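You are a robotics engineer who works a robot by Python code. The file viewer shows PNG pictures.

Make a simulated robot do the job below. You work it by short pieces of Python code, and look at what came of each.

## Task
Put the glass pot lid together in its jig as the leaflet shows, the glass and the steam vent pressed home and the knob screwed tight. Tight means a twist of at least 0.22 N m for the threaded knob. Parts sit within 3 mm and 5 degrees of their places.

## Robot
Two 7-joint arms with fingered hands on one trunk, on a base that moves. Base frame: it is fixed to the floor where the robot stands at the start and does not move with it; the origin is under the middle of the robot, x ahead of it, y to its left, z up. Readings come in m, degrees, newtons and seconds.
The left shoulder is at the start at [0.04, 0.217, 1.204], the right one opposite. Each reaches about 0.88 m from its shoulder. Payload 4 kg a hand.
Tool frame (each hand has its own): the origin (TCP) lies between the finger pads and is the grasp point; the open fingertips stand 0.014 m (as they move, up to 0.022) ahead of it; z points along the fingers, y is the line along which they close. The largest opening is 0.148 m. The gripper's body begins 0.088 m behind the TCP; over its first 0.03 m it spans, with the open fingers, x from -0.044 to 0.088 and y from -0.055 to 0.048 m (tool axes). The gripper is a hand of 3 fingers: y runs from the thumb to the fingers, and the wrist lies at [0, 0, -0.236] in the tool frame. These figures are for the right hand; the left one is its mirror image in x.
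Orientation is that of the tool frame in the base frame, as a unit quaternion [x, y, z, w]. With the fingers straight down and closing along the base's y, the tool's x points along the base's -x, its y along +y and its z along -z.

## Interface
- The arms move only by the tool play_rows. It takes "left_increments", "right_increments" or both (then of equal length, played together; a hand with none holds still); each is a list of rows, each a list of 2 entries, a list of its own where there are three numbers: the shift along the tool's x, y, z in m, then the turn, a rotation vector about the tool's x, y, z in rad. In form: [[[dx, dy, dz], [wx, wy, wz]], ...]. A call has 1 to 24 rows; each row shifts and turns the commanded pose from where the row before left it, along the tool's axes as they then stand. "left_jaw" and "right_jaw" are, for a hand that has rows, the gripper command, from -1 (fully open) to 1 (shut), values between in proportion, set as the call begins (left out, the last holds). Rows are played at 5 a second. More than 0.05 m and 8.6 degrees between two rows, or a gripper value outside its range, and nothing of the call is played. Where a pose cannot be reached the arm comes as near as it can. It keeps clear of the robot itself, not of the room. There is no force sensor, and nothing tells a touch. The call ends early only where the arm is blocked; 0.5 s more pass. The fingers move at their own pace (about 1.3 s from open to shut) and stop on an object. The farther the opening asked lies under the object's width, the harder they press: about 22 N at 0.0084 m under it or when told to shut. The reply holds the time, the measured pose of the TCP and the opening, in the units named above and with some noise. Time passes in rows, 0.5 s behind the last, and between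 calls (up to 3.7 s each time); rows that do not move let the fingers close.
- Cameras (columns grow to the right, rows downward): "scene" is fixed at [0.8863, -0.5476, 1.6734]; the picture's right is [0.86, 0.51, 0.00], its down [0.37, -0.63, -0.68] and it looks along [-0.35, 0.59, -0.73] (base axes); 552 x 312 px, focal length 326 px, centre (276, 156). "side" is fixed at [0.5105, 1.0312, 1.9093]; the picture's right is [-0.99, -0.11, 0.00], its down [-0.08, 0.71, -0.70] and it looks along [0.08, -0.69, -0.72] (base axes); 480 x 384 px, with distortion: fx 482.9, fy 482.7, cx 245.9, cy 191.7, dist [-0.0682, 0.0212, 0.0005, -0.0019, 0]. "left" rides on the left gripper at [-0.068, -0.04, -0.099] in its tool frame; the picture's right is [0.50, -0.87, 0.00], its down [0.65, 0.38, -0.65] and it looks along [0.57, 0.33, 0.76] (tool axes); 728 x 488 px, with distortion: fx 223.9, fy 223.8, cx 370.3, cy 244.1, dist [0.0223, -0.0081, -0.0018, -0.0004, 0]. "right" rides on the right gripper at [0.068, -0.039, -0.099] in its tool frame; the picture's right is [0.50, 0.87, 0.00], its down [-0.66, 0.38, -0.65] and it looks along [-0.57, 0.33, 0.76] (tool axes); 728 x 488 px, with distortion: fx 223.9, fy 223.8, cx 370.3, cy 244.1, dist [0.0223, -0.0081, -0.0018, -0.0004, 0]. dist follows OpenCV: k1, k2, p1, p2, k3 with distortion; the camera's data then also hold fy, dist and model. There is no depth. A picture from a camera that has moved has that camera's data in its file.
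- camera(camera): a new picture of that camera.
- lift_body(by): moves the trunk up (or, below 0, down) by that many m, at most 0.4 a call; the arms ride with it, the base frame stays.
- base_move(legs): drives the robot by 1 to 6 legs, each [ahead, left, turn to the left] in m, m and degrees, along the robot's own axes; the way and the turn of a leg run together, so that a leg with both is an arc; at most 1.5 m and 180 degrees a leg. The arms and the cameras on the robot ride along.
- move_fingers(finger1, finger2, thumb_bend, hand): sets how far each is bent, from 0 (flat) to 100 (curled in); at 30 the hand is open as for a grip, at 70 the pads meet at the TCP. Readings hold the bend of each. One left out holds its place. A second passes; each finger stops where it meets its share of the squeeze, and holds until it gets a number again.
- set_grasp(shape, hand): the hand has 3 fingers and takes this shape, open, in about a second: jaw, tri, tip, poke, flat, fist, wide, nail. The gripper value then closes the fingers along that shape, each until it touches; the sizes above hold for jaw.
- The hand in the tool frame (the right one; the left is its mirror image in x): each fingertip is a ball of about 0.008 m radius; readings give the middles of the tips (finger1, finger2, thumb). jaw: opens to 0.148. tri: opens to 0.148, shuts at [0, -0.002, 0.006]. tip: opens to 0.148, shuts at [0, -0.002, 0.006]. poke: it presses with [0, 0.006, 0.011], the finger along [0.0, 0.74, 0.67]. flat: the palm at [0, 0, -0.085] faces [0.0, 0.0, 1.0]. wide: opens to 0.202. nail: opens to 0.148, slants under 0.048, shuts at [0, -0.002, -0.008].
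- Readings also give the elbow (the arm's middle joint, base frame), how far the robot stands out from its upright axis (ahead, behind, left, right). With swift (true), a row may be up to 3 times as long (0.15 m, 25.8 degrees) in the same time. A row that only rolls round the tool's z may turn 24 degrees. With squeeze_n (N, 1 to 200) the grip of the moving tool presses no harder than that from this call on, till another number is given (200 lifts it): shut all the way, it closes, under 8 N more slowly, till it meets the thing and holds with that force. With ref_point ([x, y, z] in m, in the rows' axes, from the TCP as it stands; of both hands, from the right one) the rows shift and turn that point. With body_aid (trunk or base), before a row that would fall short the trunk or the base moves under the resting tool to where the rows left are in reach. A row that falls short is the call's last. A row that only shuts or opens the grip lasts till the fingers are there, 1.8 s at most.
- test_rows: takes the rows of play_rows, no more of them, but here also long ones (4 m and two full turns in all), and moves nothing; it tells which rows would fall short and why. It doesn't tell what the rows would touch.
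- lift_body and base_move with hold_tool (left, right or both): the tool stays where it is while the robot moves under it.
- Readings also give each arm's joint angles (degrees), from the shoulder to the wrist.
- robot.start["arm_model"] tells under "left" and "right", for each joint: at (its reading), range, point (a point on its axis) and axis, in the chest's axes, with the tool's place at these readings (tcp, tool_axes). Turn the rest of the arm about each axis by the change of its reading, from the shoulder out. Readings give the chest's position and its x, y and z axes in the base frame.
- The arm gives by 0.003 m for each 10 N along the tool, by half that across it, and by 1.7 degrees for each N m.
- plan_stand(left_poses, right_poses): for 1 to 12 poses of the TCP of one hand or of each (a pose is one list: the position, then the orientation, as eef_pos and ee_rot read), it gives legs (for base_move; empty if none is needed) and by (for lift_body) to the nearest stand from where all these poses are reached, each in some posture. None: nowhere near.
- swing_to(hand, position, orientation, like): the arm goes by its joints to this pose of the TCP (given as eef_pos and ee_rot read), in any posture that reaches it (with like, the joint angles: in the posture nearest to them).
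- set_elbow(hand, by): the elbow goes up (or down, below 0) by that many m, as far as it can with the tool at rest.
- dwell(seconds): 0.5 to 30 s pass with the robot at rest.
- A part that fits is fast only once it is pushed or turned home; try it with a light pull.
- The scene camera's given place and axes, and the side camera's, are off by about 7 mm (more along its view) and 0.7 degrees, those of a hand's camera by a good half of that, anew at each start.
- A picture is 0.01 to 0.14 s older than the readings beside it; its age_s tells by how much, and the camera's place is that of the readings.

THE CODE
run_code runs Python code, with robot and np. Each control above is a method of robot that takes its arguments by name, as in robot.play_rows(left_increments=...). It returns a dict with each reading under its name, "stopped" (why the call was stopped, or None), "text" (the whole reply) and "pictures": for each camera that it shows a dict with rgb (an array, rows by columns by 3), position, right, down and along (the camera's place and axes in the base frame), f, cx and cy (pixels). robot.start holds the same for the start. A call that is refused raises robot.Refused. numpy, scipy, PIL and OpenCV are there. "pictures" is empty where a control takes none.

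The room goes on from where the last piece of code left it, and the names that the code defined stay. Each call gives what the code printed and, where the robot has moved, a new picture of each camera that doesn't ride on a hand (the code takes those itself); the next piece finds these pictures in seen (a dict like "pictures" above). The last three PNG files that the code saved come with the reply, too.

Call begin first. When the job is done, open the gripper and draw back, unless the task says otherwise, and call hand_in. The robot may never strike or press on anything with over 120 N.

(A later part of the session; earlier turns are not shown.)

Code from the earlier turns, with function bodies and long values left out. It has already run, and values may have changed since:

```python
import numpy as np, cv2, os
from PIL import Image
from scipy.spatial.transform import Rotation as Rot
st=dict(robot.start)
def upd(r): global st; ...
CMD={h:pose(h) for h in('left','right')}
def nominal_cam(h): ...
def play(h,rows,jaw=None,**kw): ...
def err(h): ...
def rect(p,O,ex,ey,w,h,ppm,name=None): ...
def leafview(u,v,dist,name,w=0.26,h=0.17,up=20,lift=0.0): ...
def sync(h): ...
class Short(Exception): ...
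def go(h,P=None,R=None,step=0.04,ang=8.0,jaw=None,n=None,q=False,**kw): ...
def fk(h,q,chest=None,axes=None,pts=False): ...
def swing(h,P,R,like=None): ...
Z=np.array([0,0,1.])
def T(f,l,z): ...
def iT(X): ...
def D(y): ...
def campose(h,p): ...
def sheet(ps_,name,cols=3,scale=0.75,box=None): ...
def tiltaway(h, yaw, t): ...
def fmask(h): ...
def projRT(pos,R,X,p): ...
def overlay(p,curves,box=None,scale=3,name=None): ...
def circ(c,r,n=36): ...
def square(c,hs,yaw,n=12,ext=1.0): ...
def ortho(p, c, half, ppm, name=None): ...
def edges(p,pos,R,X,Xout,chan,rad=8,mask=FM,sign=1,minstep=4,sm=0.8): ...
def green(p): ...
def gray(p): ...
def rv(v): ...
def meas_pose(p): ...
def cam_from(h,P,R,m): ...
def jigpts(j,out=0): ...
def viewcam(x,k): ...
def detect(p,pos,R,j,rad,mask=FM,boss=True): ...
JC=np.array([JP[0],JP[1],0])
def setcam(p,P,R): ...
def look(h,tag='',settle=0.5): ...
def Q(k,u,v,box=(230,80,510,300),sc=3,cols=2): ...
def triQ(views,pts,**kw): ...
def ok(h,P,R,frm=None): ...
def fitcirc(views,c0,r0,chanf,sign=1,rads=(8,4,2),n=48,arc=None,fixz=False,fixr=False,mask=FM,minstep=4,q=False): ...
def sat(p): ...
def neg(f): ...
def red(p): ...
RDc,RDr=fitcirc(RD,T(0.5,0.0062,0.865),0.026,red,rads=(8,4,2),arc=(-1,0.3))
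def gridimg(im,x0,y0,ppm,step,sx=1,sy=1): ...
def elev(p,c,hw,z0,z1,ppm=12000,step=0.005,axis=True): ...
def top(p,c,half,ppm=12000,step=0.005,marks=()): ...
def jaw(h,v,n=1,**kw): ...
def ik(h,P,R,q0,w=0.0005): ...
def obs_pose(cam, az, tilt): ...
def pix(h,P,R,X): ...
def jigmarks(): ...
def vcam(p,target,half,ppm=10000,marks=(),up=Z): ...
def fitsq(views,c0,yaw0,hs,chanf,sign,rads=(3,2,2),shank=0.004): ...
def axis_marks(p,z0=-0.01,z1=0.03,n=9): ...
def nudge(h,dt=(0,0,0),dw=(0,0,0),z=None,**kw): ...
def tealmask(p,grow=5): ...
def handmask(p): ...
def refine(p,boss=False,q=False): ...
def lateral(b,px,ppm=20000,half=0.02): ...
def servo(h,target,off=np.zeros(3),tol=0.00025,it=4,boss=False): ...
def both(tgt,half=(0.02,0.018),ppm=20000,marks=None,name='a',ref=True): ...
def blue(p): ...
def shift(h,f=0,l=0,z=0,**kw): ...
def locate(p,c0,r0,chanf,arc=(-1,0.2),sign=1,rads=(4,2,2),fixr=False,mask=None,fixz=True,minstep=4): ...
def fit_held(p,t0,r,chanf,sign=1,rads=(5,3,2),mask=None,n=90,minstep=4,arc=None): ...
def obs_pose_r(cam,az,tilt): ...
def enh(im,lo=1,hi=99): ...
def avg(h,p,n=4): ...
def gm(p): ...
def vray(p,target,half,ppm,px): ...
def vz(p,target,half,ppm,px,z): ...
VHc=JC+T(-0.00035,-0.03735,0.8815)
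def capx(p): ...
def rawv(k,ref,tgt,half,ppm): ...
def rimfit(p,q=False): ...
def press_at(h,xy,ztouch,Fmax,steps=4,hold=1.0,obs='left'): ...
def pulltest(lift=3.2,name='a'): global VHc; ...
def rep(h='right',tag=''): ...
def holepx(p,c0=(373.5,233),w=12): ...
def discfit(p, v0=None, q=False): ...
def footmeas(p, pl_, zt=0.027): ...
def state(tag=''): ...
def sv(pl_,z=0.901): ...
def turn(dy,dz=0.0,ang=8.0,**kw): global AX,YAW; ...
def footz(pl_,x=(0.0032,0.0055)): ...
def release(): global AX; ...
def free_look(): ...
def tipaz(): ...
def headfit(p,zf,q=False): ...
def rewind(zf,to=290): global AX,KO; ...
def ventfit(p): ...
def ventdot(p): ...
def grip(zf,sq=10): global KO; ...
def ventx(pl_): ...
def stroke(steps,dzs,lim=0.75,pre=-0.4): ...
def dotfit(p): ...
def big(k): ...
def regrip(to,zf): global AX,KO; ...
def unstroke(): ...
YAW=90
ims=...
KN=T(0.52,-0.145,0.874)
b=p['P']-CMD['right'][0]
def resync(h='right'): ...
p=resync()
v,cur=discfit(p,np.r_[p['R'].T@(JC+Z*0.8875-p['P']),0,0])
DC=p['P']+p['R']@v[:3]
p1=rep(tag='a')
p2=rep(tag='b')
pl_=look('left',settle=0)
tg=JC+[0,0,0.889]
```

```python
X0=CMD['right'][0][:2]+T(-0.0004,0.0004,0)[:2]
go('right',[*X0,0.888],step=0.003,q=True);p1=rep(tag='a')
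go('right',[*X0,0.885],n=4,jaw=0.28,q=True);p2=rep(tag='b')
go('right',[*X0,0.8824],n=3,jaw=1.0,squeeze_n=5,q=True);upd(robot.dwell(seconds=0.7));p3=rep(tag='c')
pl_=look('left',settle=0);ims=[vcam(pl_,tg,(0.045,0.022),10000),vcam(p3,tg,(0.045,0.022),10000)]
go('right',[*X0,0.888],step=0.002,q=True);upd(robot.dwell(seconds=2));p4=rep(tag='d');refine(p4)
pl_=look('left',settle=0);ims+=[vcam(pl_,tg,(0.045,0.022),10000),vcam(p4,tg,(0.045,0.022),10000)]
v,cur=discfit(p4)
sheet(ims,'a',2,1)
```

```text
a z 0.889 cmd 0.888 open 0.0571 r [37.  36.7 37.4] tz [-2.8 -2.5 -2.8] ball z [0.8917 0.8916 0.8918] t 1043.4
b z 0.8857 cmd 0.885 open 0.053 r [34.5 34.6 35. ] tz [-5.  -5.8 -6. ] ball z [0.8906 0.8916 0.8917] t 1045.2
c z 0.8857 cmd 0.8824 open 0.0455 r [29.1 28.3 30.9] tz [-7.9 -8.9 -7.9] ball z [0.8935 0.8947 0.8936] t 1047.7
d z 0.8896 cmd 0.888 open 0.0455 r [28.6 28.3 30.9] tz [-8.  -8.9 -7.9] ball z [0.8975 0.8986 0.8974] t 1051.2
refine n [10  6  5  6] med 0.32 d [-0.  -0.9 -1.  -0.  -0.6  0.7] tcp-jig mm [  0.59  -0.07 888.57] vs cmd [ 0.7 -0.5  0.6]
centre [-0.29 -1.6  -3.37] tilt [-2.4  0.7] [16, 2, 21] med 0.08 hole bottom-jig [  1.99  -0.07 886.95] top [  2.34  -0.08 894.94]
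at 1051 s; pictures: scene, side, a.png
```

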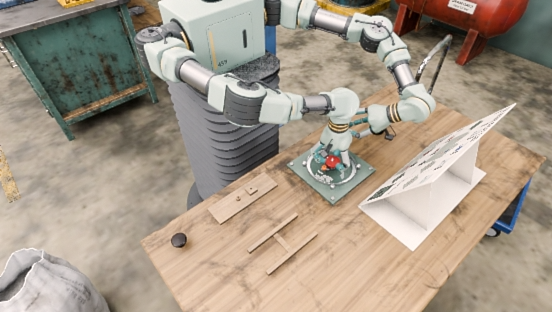

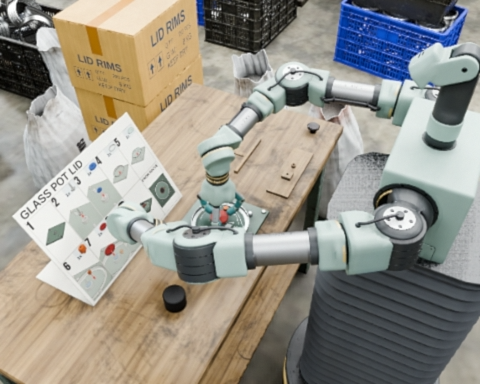

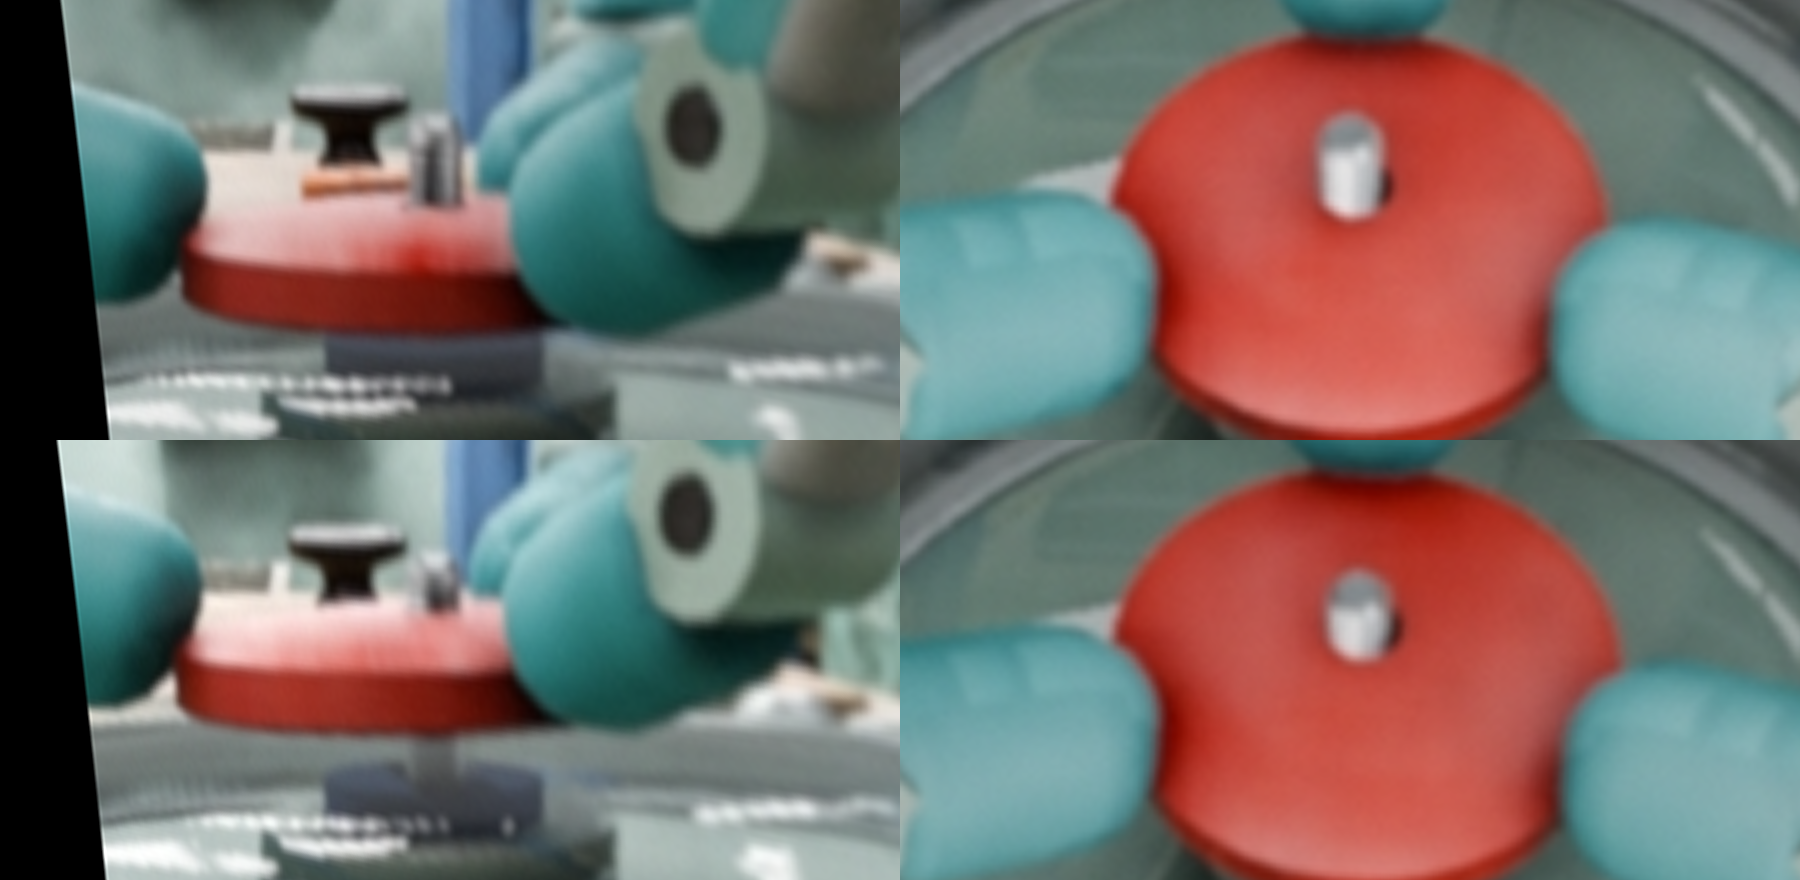

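```python
shift('right',f=-1.2,z=1,n=2);shift('right',z=18,step=0.003)
p=rep(tag='off');refine(p);v,cur=discfit(p,v);pl_=look('left',settle=0)
ims=[vcam(pl_,JC+Z*0.897,(0.045,0.03),10000),vcam(p,JC+Z*0.897,(0.045,0.03),10000)]
h0=holepx(p);upd(robot.dwell(seconds=2));print(h0,holepx(look('right')))
sheet(ims,'a',2,1)
```

```text
off z 0.9075 cmd 0.907 open 0.0446 r [28.6 28.  30.9] tz [-8.  -8.3 -7.9] ball z [0.9154 0.9159 0.9154] t 1054.0
refine n [11  8  7  7] med 0.27 d [ 0.5  0.6  0.1  0.8 -0.5  0.2] tcp-jig mm [ -0.51  -0.32 907.61] vs cmd [ 0.8 -0.7  0.6]
centre [ 0.68 -1.4  -3.88] tilt [2.1 0.5] [29, 14, 63] med 0.17 hole bottom-jig [  0.92  -1.3  906.49] top [  0.64  -1.21 914.49]
[374.6438 232.5753] [374.0143 232.5051]
at 1056 s; pictures: scene, side, a.png
```

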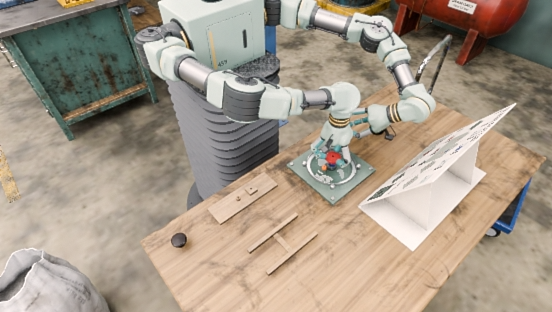

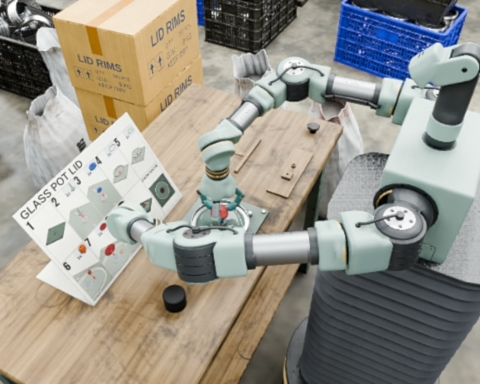

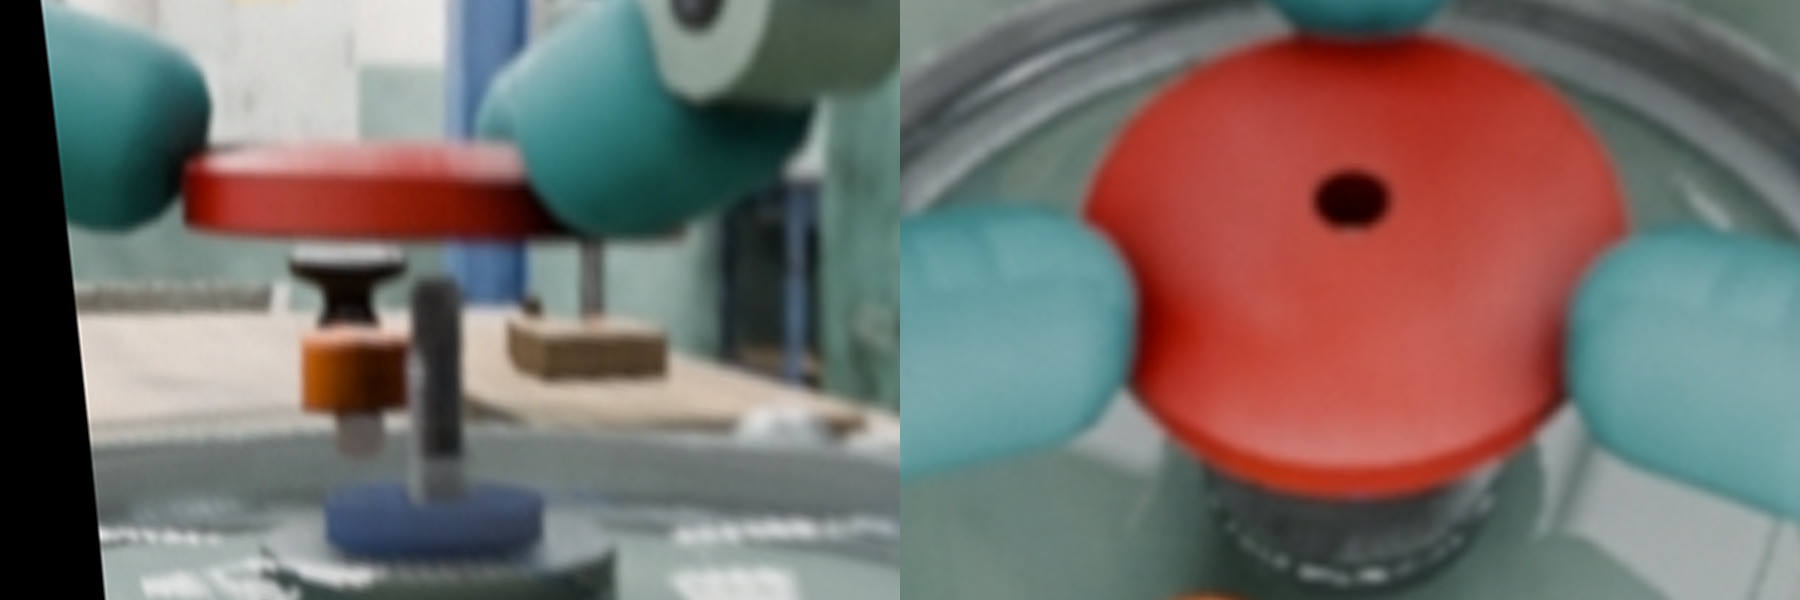

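```python
go('right',CMD['right'][0]*[1,1,0]+Z*0.92,step=0.008,q=True)
go('right',[RDc[0],RDc[1],0.92],step=0.02)
go('right',[RDc[0],RDc[1],0.875],step=0.008,q=True);p=rep(tag='a');b=p['P']-CMD['right'][0];print(iT(b)*1000)
go('right',np.array([RDc[0],RDc[1],0.8632])-b,step=0.003,q=True);p1=rep(tag='b')
shift('right',z=2.0,n=4,jaw=0.26);shift('right',z=6.0,n=4,jaw=0.18)
go('right',CMD['right'][0]*[1,1,0]+Z*0.89,step=0.008,q=True);p2=rep(tag='c')
c,t=locate(p2,[RDc[0],RDc[1],0.8658],0.025,red,arc=(-1,0.3),sign=1,rads=(6,3,2),mask=tealmask(p2),fixr=True,fixz=True);RD2=c
sheet([overlay(q,[],box=(250,130,500,340),scale=3.6) for q in (p1,p2)],'a',2,1)
go('right',CMD['right'][0]*[1,1,0]+Z*0.95,step=0.02,q=True)
```

```text
right at [ 0.4718 -0.1618  0.9193] err mm [-0.4 -0.  -0.7] deg [ 0.4 -0.2  0. ] open 0.0448 t 1062.4
a z 0.8728 cmd 0.875 open 0.0449 r [28.2 27.7 30.9] tz [-7.9 -9.2 -7.9] ball z [0.8805 0.8821 0.8807] t 1064.6
[-0.4287 -0.0803 -2.2186]
b z 0.8647 cmd 0.8654 open 0.0449 r [28.2 27.7 30.9] tz [-7.9 -9.2 -7.9] ball z [0.8725 0.874  0.8726] t 1066.4
c z 0.889 cmd 0.89 open 0.0584 r [38.5 38.9 37.8] tz [ 0.  -1.  -1.2] ball z [0.8889 0.8902 0.8901] t 1071.0
c [0.5002 0.006  0.8658] r 0.025 n 31 med 0.1
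in tool frame mm [-0.76 -1.18 23.21]
at 1072 s; pictures: scene, side, a.png
```

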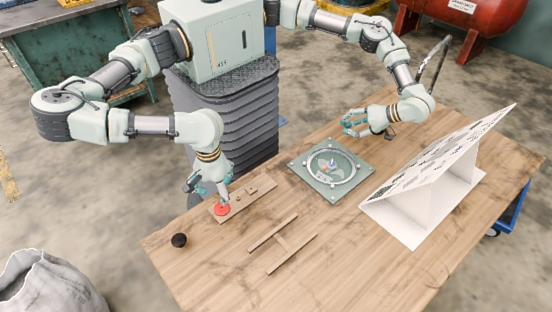

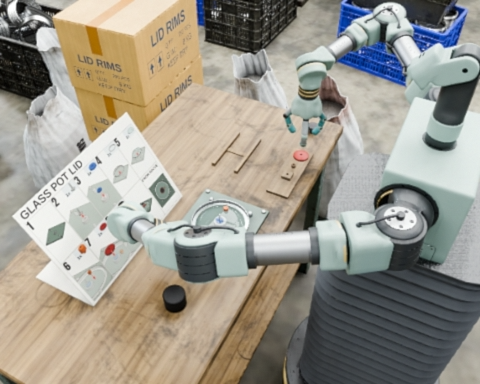

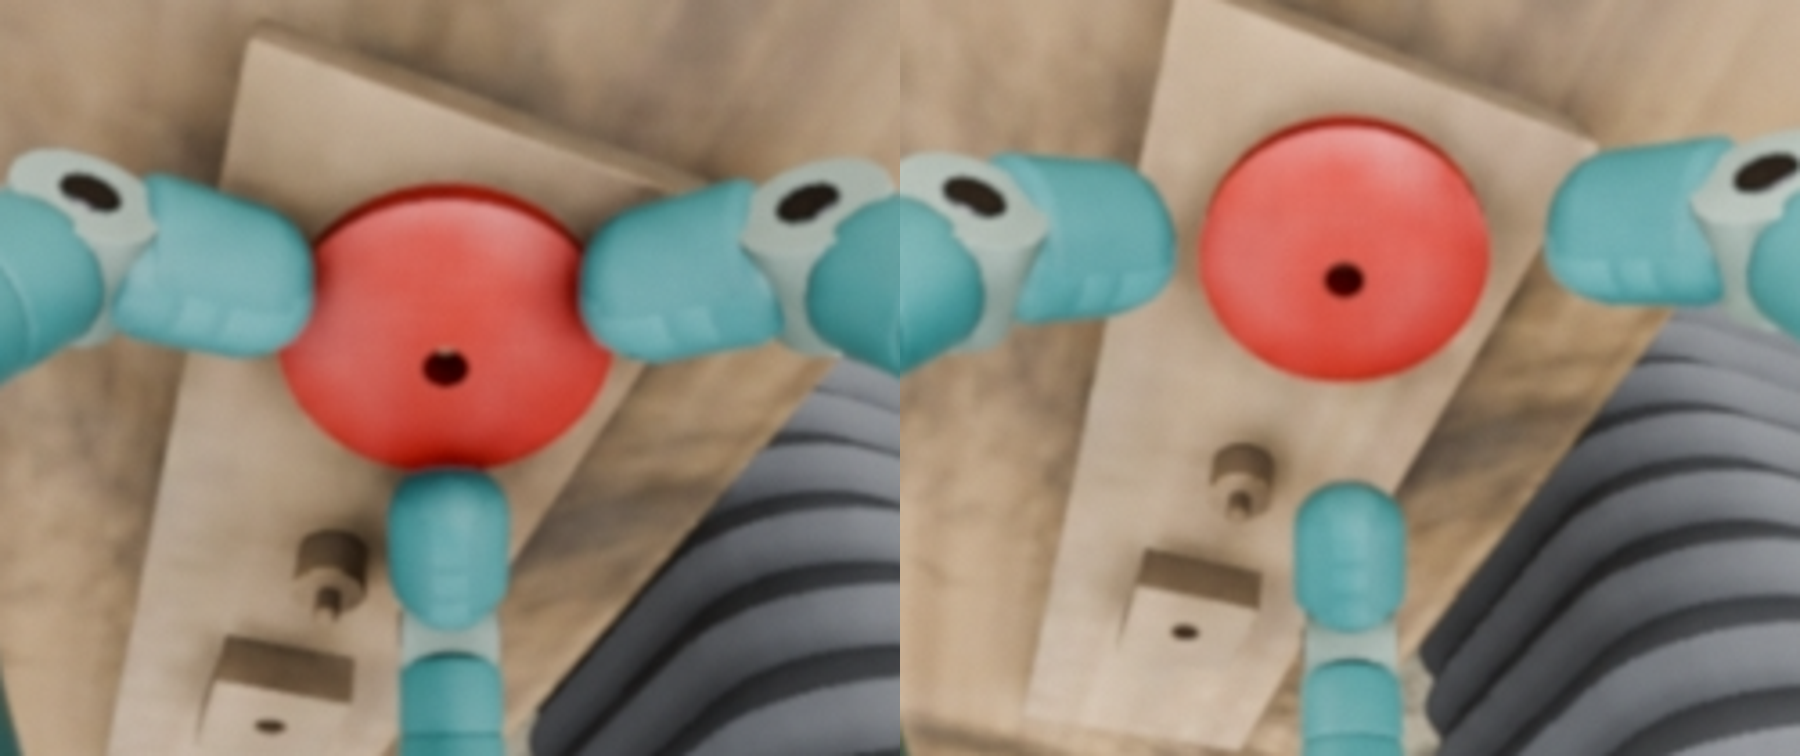

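```python
upd(robot.set_grasp(shape='jaw',hand='right'));jaw('right',0.3,n=2,squeeze_n=200)
go('right',[JC[0],JC[1],0.95],step=0.04,q=True)
def lidstate(p):
    vd=dotfit(p);a,b=rimfit(p);rc=(a+b)/2;c,r=fitcirc([p],VHc*[1,1,0]+Z*0.891,0.0068,lambda p:(p['rgb'][...,0].astype(float)-p['rgb'][...,2]),1,(5,3,2),n=36,arc=(-1,0.1),fixz=True,mask=None,q=True)
    d=iT(c-JC)[:2]*1000
    print('dot',vd,'cap',d.round(2),'rim',rc.round(2),'angle',np.degrees(np.arctan2(vd[0]-rc[0],37)).round(1),np.degrees(np.arctan2(d[0]-rc[0],37)).round(1));return vd,rc
for y in (100,60,20,2):
    go('right',None,D(y),q=True);p=look('right');refine(p,q=True);lidstate(p)
p=resync()
upd(robot.set_grasp(shape='wide',hand='right'));print(st['right_opening'],st['right_fingertips'])
for v_ in (-0.85,-0.75):
    jaw('right',v_,n=3);print(v_,st['right_opening'],st['right_fingertips'])
p=look('right');Image.fromarray(p['rgb']).resize((1456,976),Image.BICUBIC).save('a.png')
```

```text
dot [  0.7 -37.4] cap [  1.19 -37.55] rim [ 0.06 -0.36] angle 1.0 1.8
dot [  1.15 -37.25] cap [  1.17 -37.61] rim [-0.11 -0.42] angle 1.9 2.0
dot [  1.3  -37.55] cap [  0.85 -37.75] rim [-0.48 -0.55] angle 2.8 2.1
dot [  1.4 -37.6] cap [  0.84 -37.63] rim [-0.55 -0.35] angle 3.0 2.2
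resync [-1.3 -0.5 -0. ] [ 0.11  0.14 -0.05]
0.1697 [[0.0941, 0.0541, -0.0119], [-0.094, 0.054, -0.0112], [-0.0001, -0.1041, -0.008]]
-0.85 0.1864 [[0.087, 0.0508, -0.006], [-0.087, 0.0496, -0.0056], [0.0001, -0.1004, -0.0074]]
-0.75 0.1776 [[0.0837, 0.0478, -0.0029], [-0.0849, 0.0483, -0.0027], [0.0004, -0.0974, -0.0019]]
at 1091 s; pictures: scene, side, a.png
```

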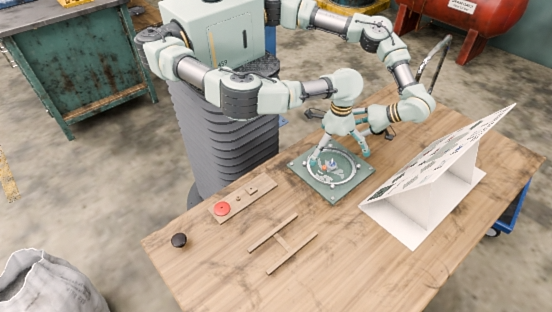

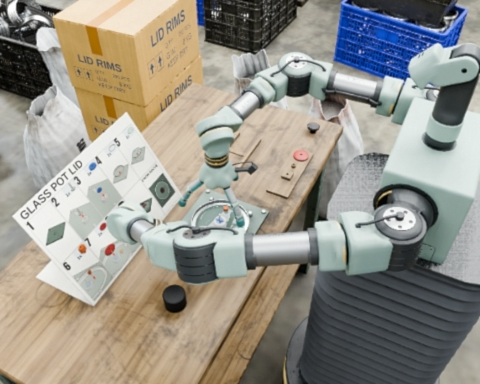

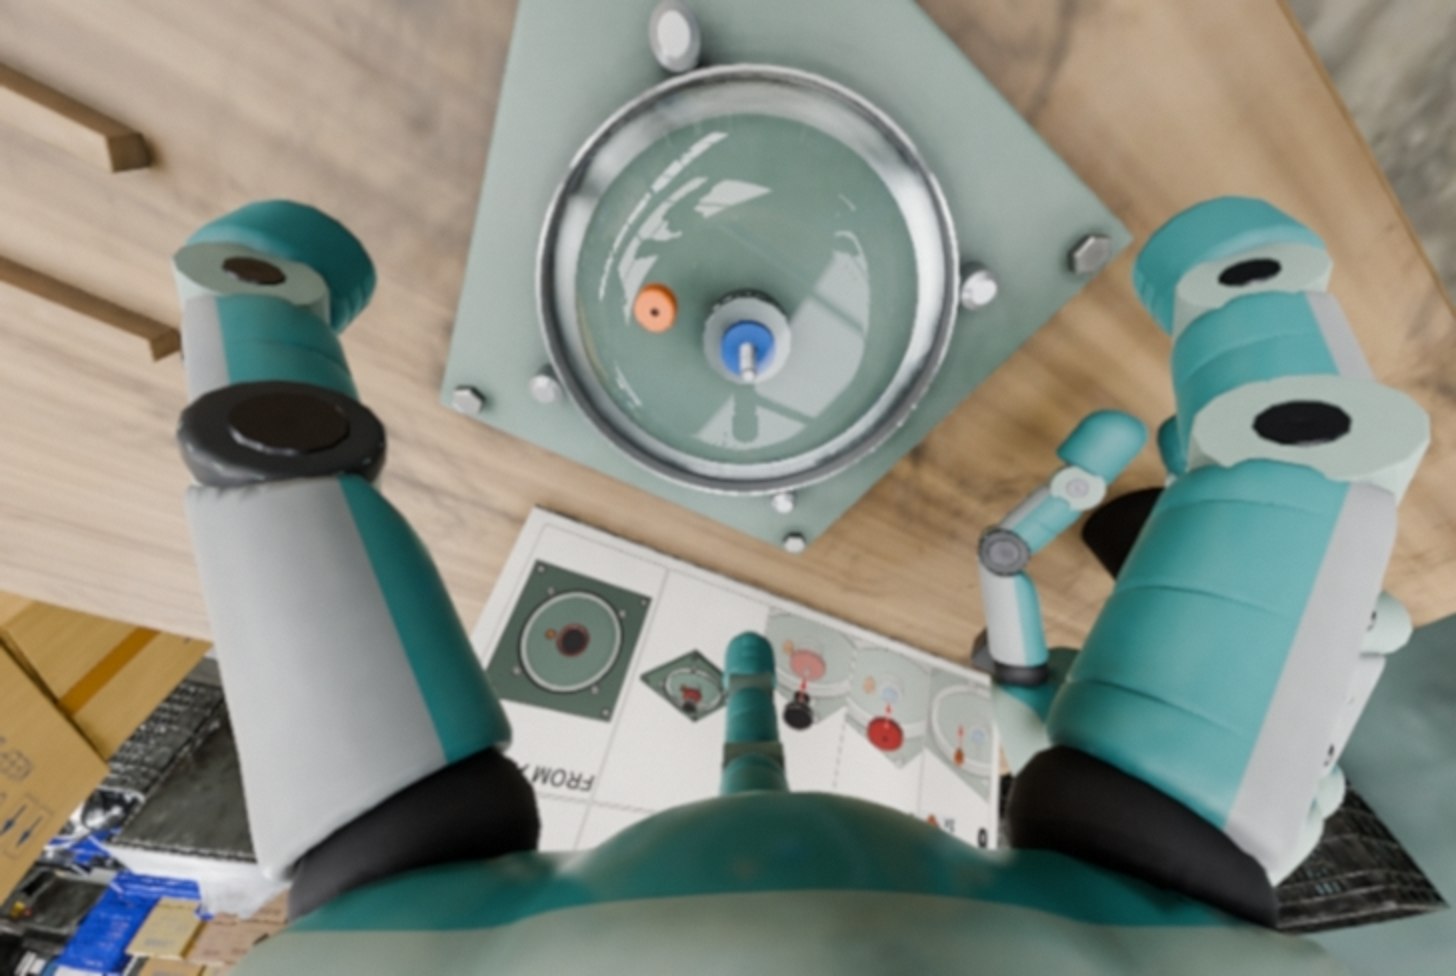

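```python
YAW=1.2
go('right',[JC[0],JC[1],0.895],D(YAW),step=0.012,q=True)
p=servo('right',JC+Z*0.8745,tol=0.0004,it=3);lidstate(p)
jaw('right',-0.5,n=3,squeeze_n=8);upd(robot.dwell(seconds=1.0))
p=rep(tag='grip');refine(p);vd,rc=lidstate(p)
Image.fromarray(p['rgb']).resize((1456,976),Image.BICUBIC).save('a.png')
```

```text
servo err mm [ -0.11   0.9  -20.85]
  servo err mm [ 0.16 -0.77 -1.86]
  servo err mm [ 0.   -0.19 -0.18]
dot [  1.8 -37.4] cap [  0.77 -37.54] rim [-0.4  -0.36] angle 3.4 1.8
grip z 0.8764 cmd 0.8746 open 0.1597 r [88.7 86.6 87.6] tz [2.2 2.8 3.2] ball z [0.8743 0.874  0.8727] t 1097.7
refine n [4 3 8 3] med 0.26 d [-0.5  0.1 -1.  -0.   0.6 -0.1] tcp-jig mm [ -0.15  -0.03 875.38] vs cmd [-0.2 -0.2  0.8]
dot [  1.75 -37.1 ] cap [  0.66 -37.19] rim [-0.48  0.02] angle 3.4 1.8
at 1098 s; pictures: scene, side, a.png
```

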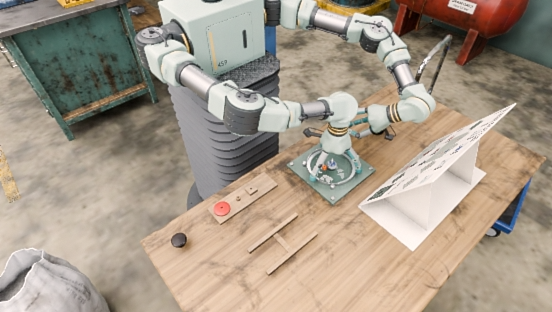

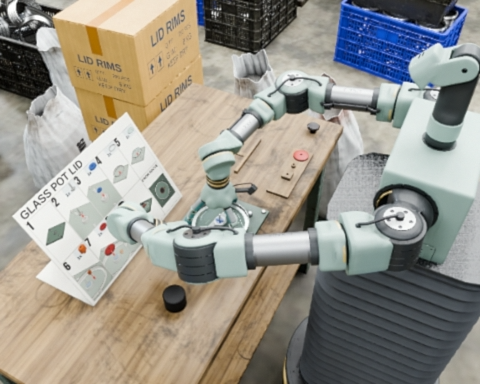

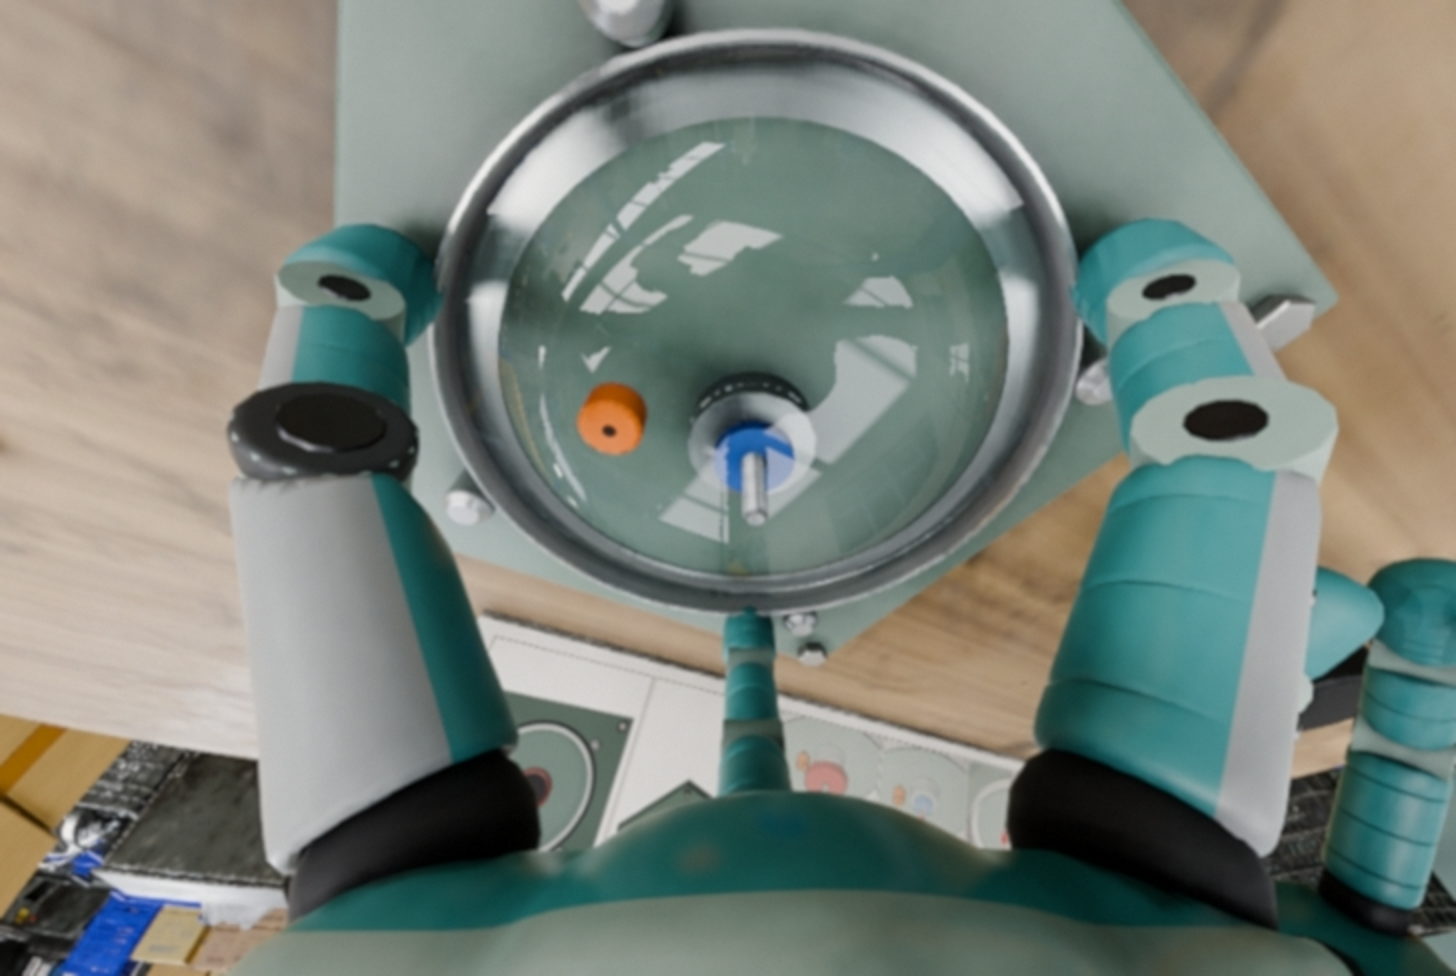

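```python
def capang(p):
    a,b=rimfit(p);rc=(a+b)/2;c,r=fitcirc([p],VHc*[1,1,0]+Z*0.891,0.0068,lambda p:(p['rgb'][...,0].astype(float)-p['rgb'][...,2]),1,(5,3,2),n=36,arc=(-1,0.1),fixz=True,mask=None,q=True)
    d=iT(c-JC)[:2]*1000;return np.degrees(np.arctan2(d[0]-rc[0],37))
for i in range(4):
    YAW-=1.2;go('right',None,D(YAW),n=3,q=True)
    p=look('right');refine(p,q=True);lidstate(p);print(round(YAW,1),tipaz(),np.degrees(Rot.from_matrix(p['R']@CMD['right'][1].T).as_rotvec()).round(2),p['P'][2].round(4))
    if capang(p)<0.3: break
```

```text
dot [  1.4  -36.95] cap [  0.41 -36.97] rim [-0.09  0.29] angle 2.3 0.8
0.0 [-0.1 -0.4  0.2] [ 0.34 -0.21  0.31] 0.8754
dot [  0.45 -36.3 ] cap [ -0.54 -36.37] rim [-0.3   0.76] angle 1.2 -0.4
-1.2 [-0.1 -0.4  0.2] [ 0.17 -0.23  0.4 ] 0.8755
at 1101 s; pictures: scene, side
```

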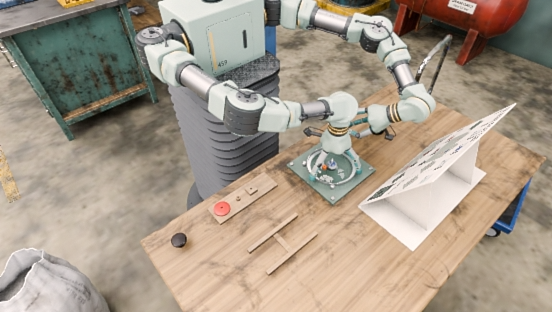

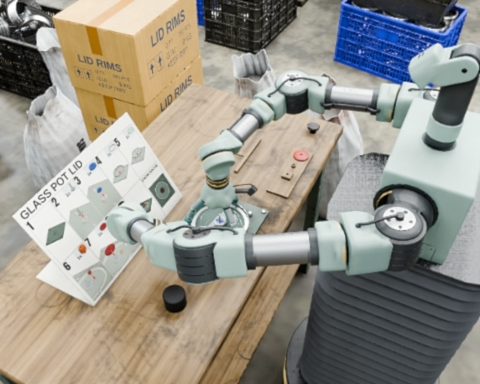

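```python
shift('right',l=-0.5,n=2)
jaw('right',-0.75,n=3,squeeze_n=200)
go('right',[JC[0],JC[1],0.95],step=0.012,q=True)
p=look('right');refine(p,q=True);lidstate(p)
upd(robot.set_grasp(shape='jaw',hand='right'));jaw('right',0.5,n=2)
go('right',None,D(0),q=True);p=resync();lidstate(p)
VHc=JC+T(-0.0003,-0.0368,0.8815)
out=pulltest()
```

```text
dot [  0.   -36.45] cap [ -0.62 -36.46] rim [-0.34  0.69] angle 0.5 -0.4
resync [0.8 0.5 0.9] [ 0.2  -0.09  0.03]
dot [  0.05 -36.5 ] cap [ -0.34 -36.42] rim [-0.38  0.72] angle 0.7 0.1
c [0.5965 0.336  0.8913] r 0.0013 n 50 med 0.02
in tool frame mm [-0.77 -0.15  4.73]
vent [ -0.4762 -36.6127 891.3   ]
  servo err mm [  0.65  -0.07 -13.71]
  servo err mm [ 0.8   0.49 -1.14]
  servo err mm [-0.43 -0.07 -0.63]
  servo err mm [-0.37  0.39 -0.18]
[ -0.0369 -36.9569 882.7233] [-0.5004 -0.1468 -9.5001]
[ -0.3661 -36.2129 885.541 ] [-0.5319 -0.1408 -9.5008]
[ -0.1265 -36.8028 882.5725] [-0.4726 -0.0579 -9.5002]
at 1132 s; pictures: scene, side, a.png
```

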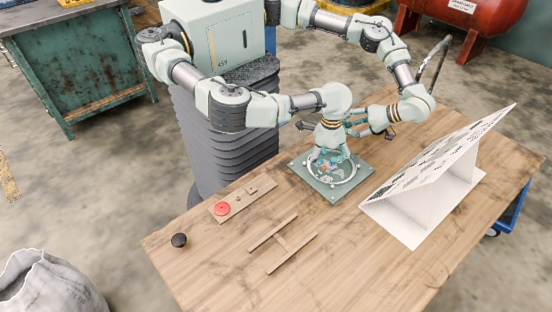

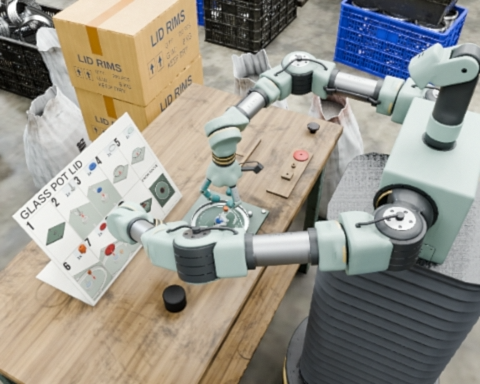

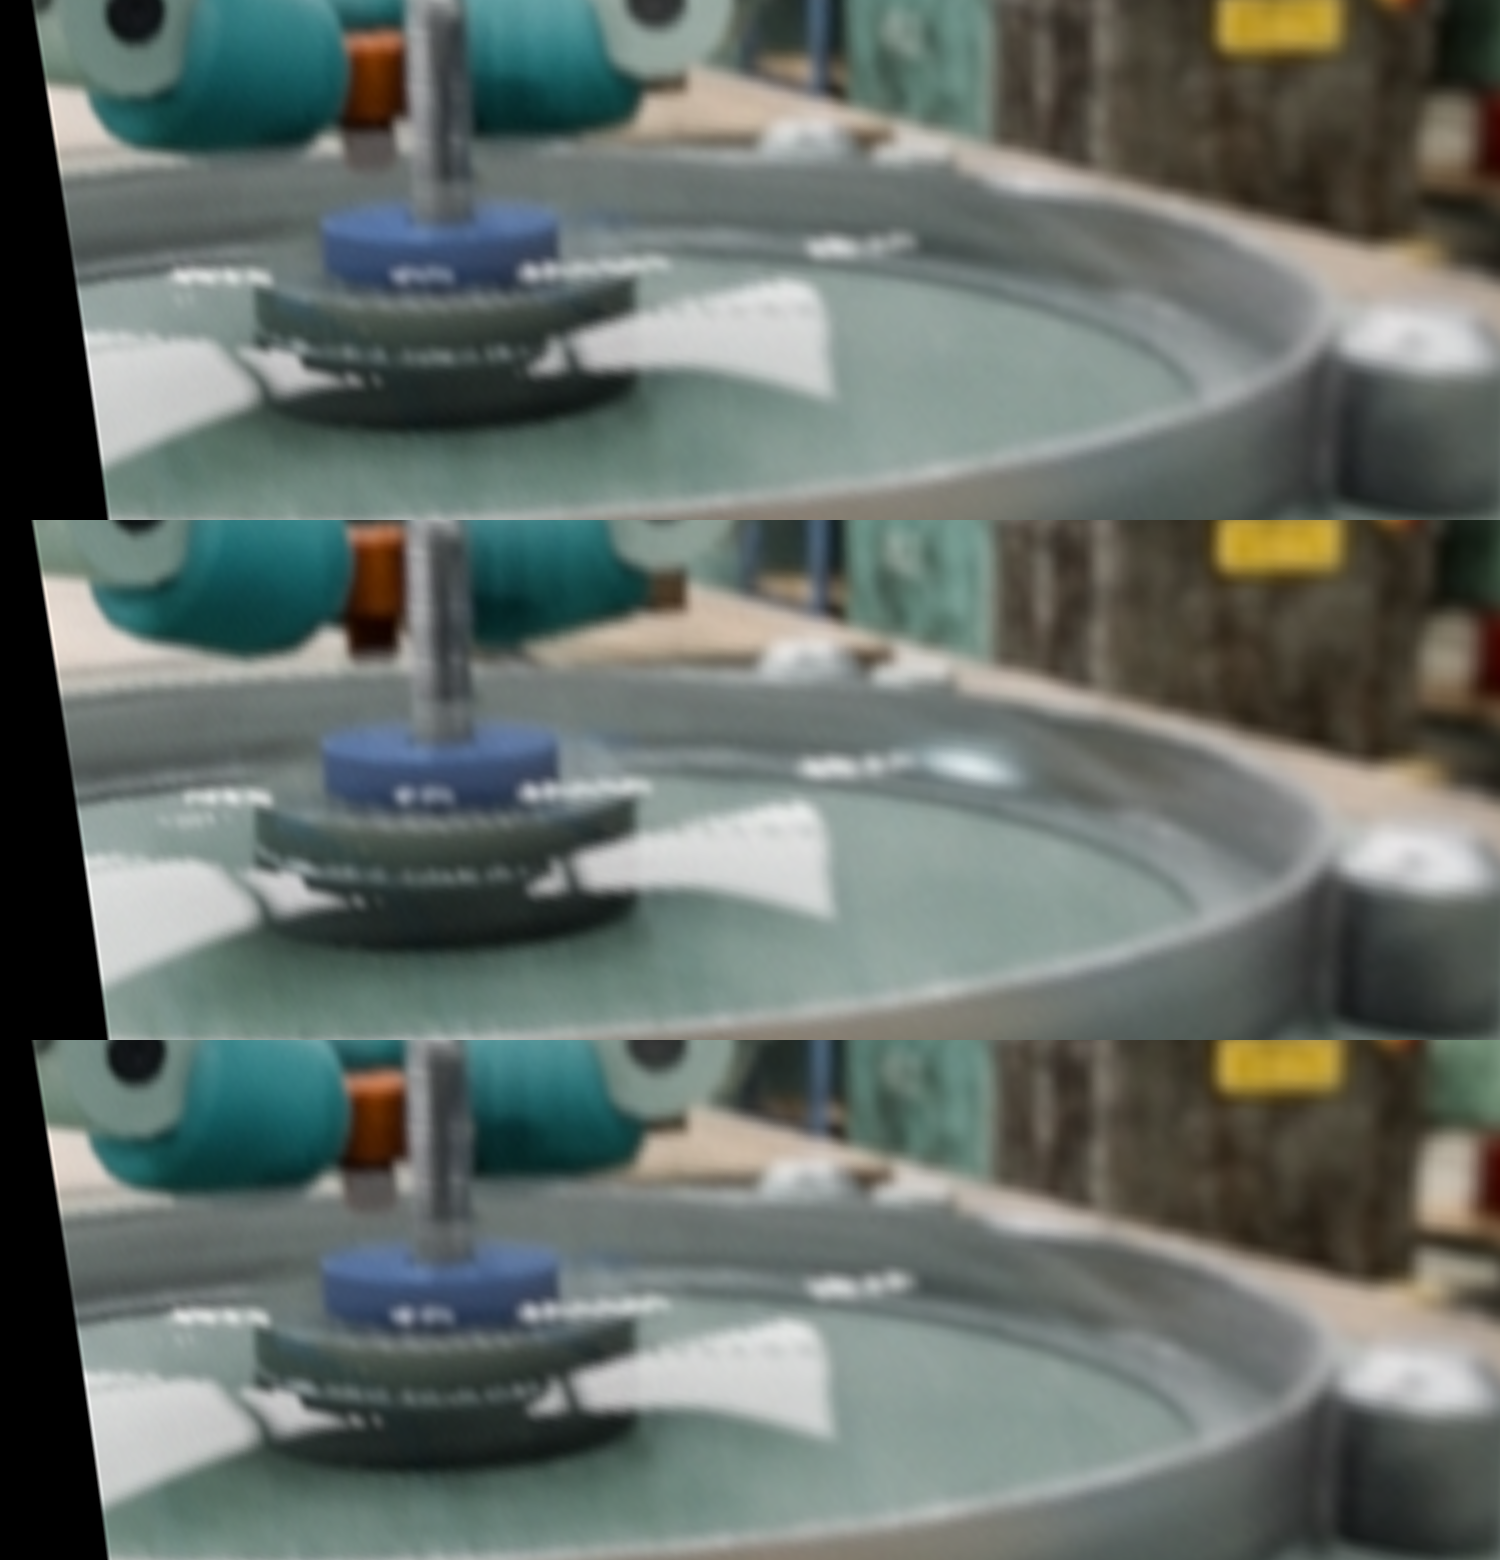

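```python
nudge('right',z=0.94,q=True)
upd(robot.set_grasp(shape='jaw',hand='right'));jaw('right',1.0,n=2,squeeze_n=200);upd(robot.dwell(seconds=1))
go('right',[VHc[0],VHc[1],0.935],D(0),q=True);p=resync();lidstate(p)
tp=np.array(st['right_fingertips']);print(tp,tp.mean(0))
xy=(JC+T(-0.0004,-0.0366,0)-D(0)@np.r_[tp.mean(0)[:2],0])[:2]
out=press_at('right',xy,0.905,38)
sheet([vcam(k,VHc+Z*0.008,(0.025,0.02),9000) for k in out],'a',4,1)
```

```text
resync [-0.5  0.6  0.1] [ 0.18 -0.09  0.04]
dot [  0.95 -36.15] cap [  0.61 -36.45] rim [-0.4   0.73] angle 2.1 1.6
[[ 0.0062  0.0031  0.0046]
 [-0.0054  0.0023  0.0061]
 [-0.0005 -0.0049  0.0044]] [0.0001 0.0002 0.005 ]
z 0.9054 give [0.2 0.3 3.2] F~ 11.0 [ 0.0062  0.0031  0.0046 -0.0054  0.0023  0.0061  0.     -0.0067  0.0045]
z 0.9051 give [0.5 0.4 5.4] F~ 18.0 [ 0.0062  0.0031  0.0046 -0.0033  0.0026  0.0044  0.     -0.0067  0.0045]
z 0.9048 give [0.8 0.7 8.3] F~ 28.0 [ 0.0062  0.0031  0.0046 -0.0033  0.0026  0.0044 -0.0002 -0.0065  0.0057]
z 0.9031 give [1.5 0.1 9.6] F~ 32.0 [ 0.0046 -0.0005  0.0039 -0.0021  0.0017  0.0041 -0.0002 -0.0051  0.0051]
at 1152 s; pictures: scene, side, a.png
```

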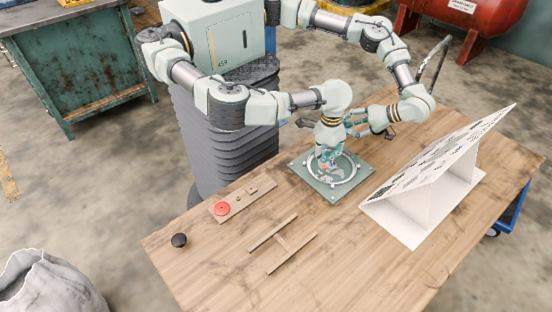

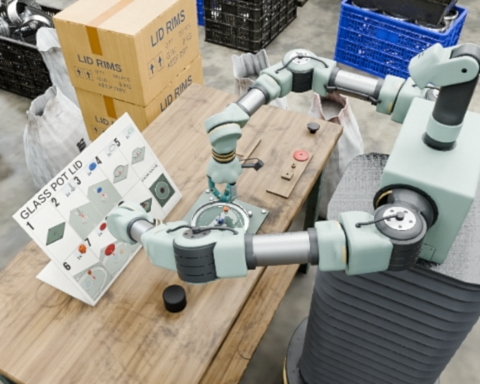

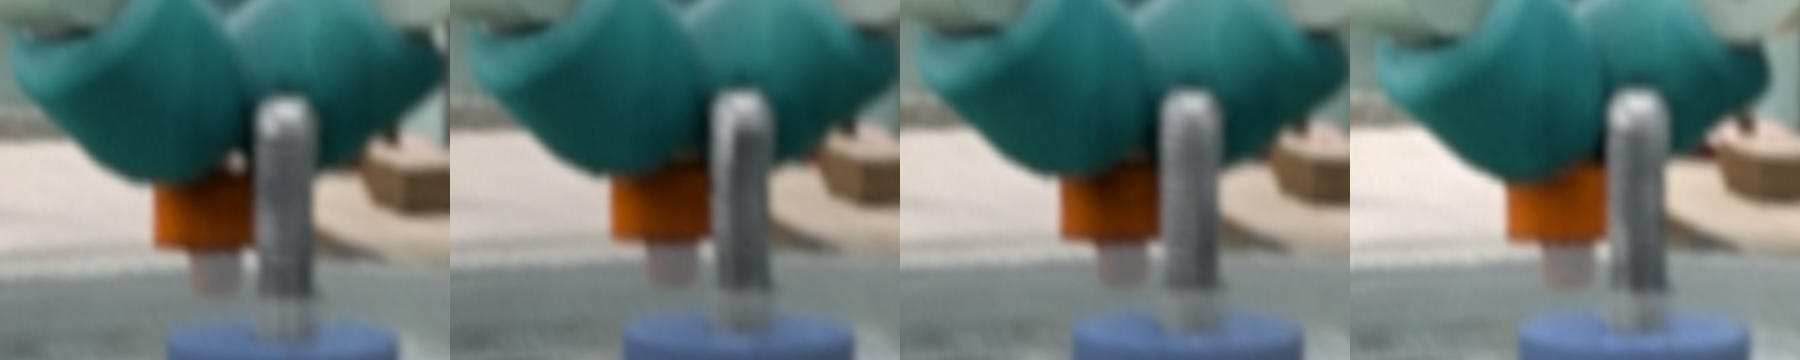

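```python
p=resync();lidstate(p)
out=pulltest(lift=3.0)
```

```text
resync [ 0.2 -0.7 -0.9] [ 0.26 -0.11  0.02]
dot [  3.55 -33.6 ] cap [ -2.71 -37.97] rim [-0.4  0.7] angle 6.1 -3.6
c [0.5968 0.3366 0.8913] r 0.0013 n 50 med 0.07
in tool frame mm [-0.83  1.18  4.92]
vent [ -0.1005 -35.9869 891.3   ]
  servo err mm [  0.75   1.25 -13.91]
  servo err mm [ 0.26 -0.47 -0.96]
  servo err mm [ 0.29  0.   -0.47]
[ -0.2237 -36.4979 882.792 ] [ 0.5389 -0.7343 -9.5033]
[ -0.0896 -36.0812 886.0105] [ 8.797  -3.4918 -9.5082]
[  0.0479 -35.905  885.43  ] [ 3.5189  4.7645 -9.4888]
at 1173 s; pictures: scene, side, a.png
```

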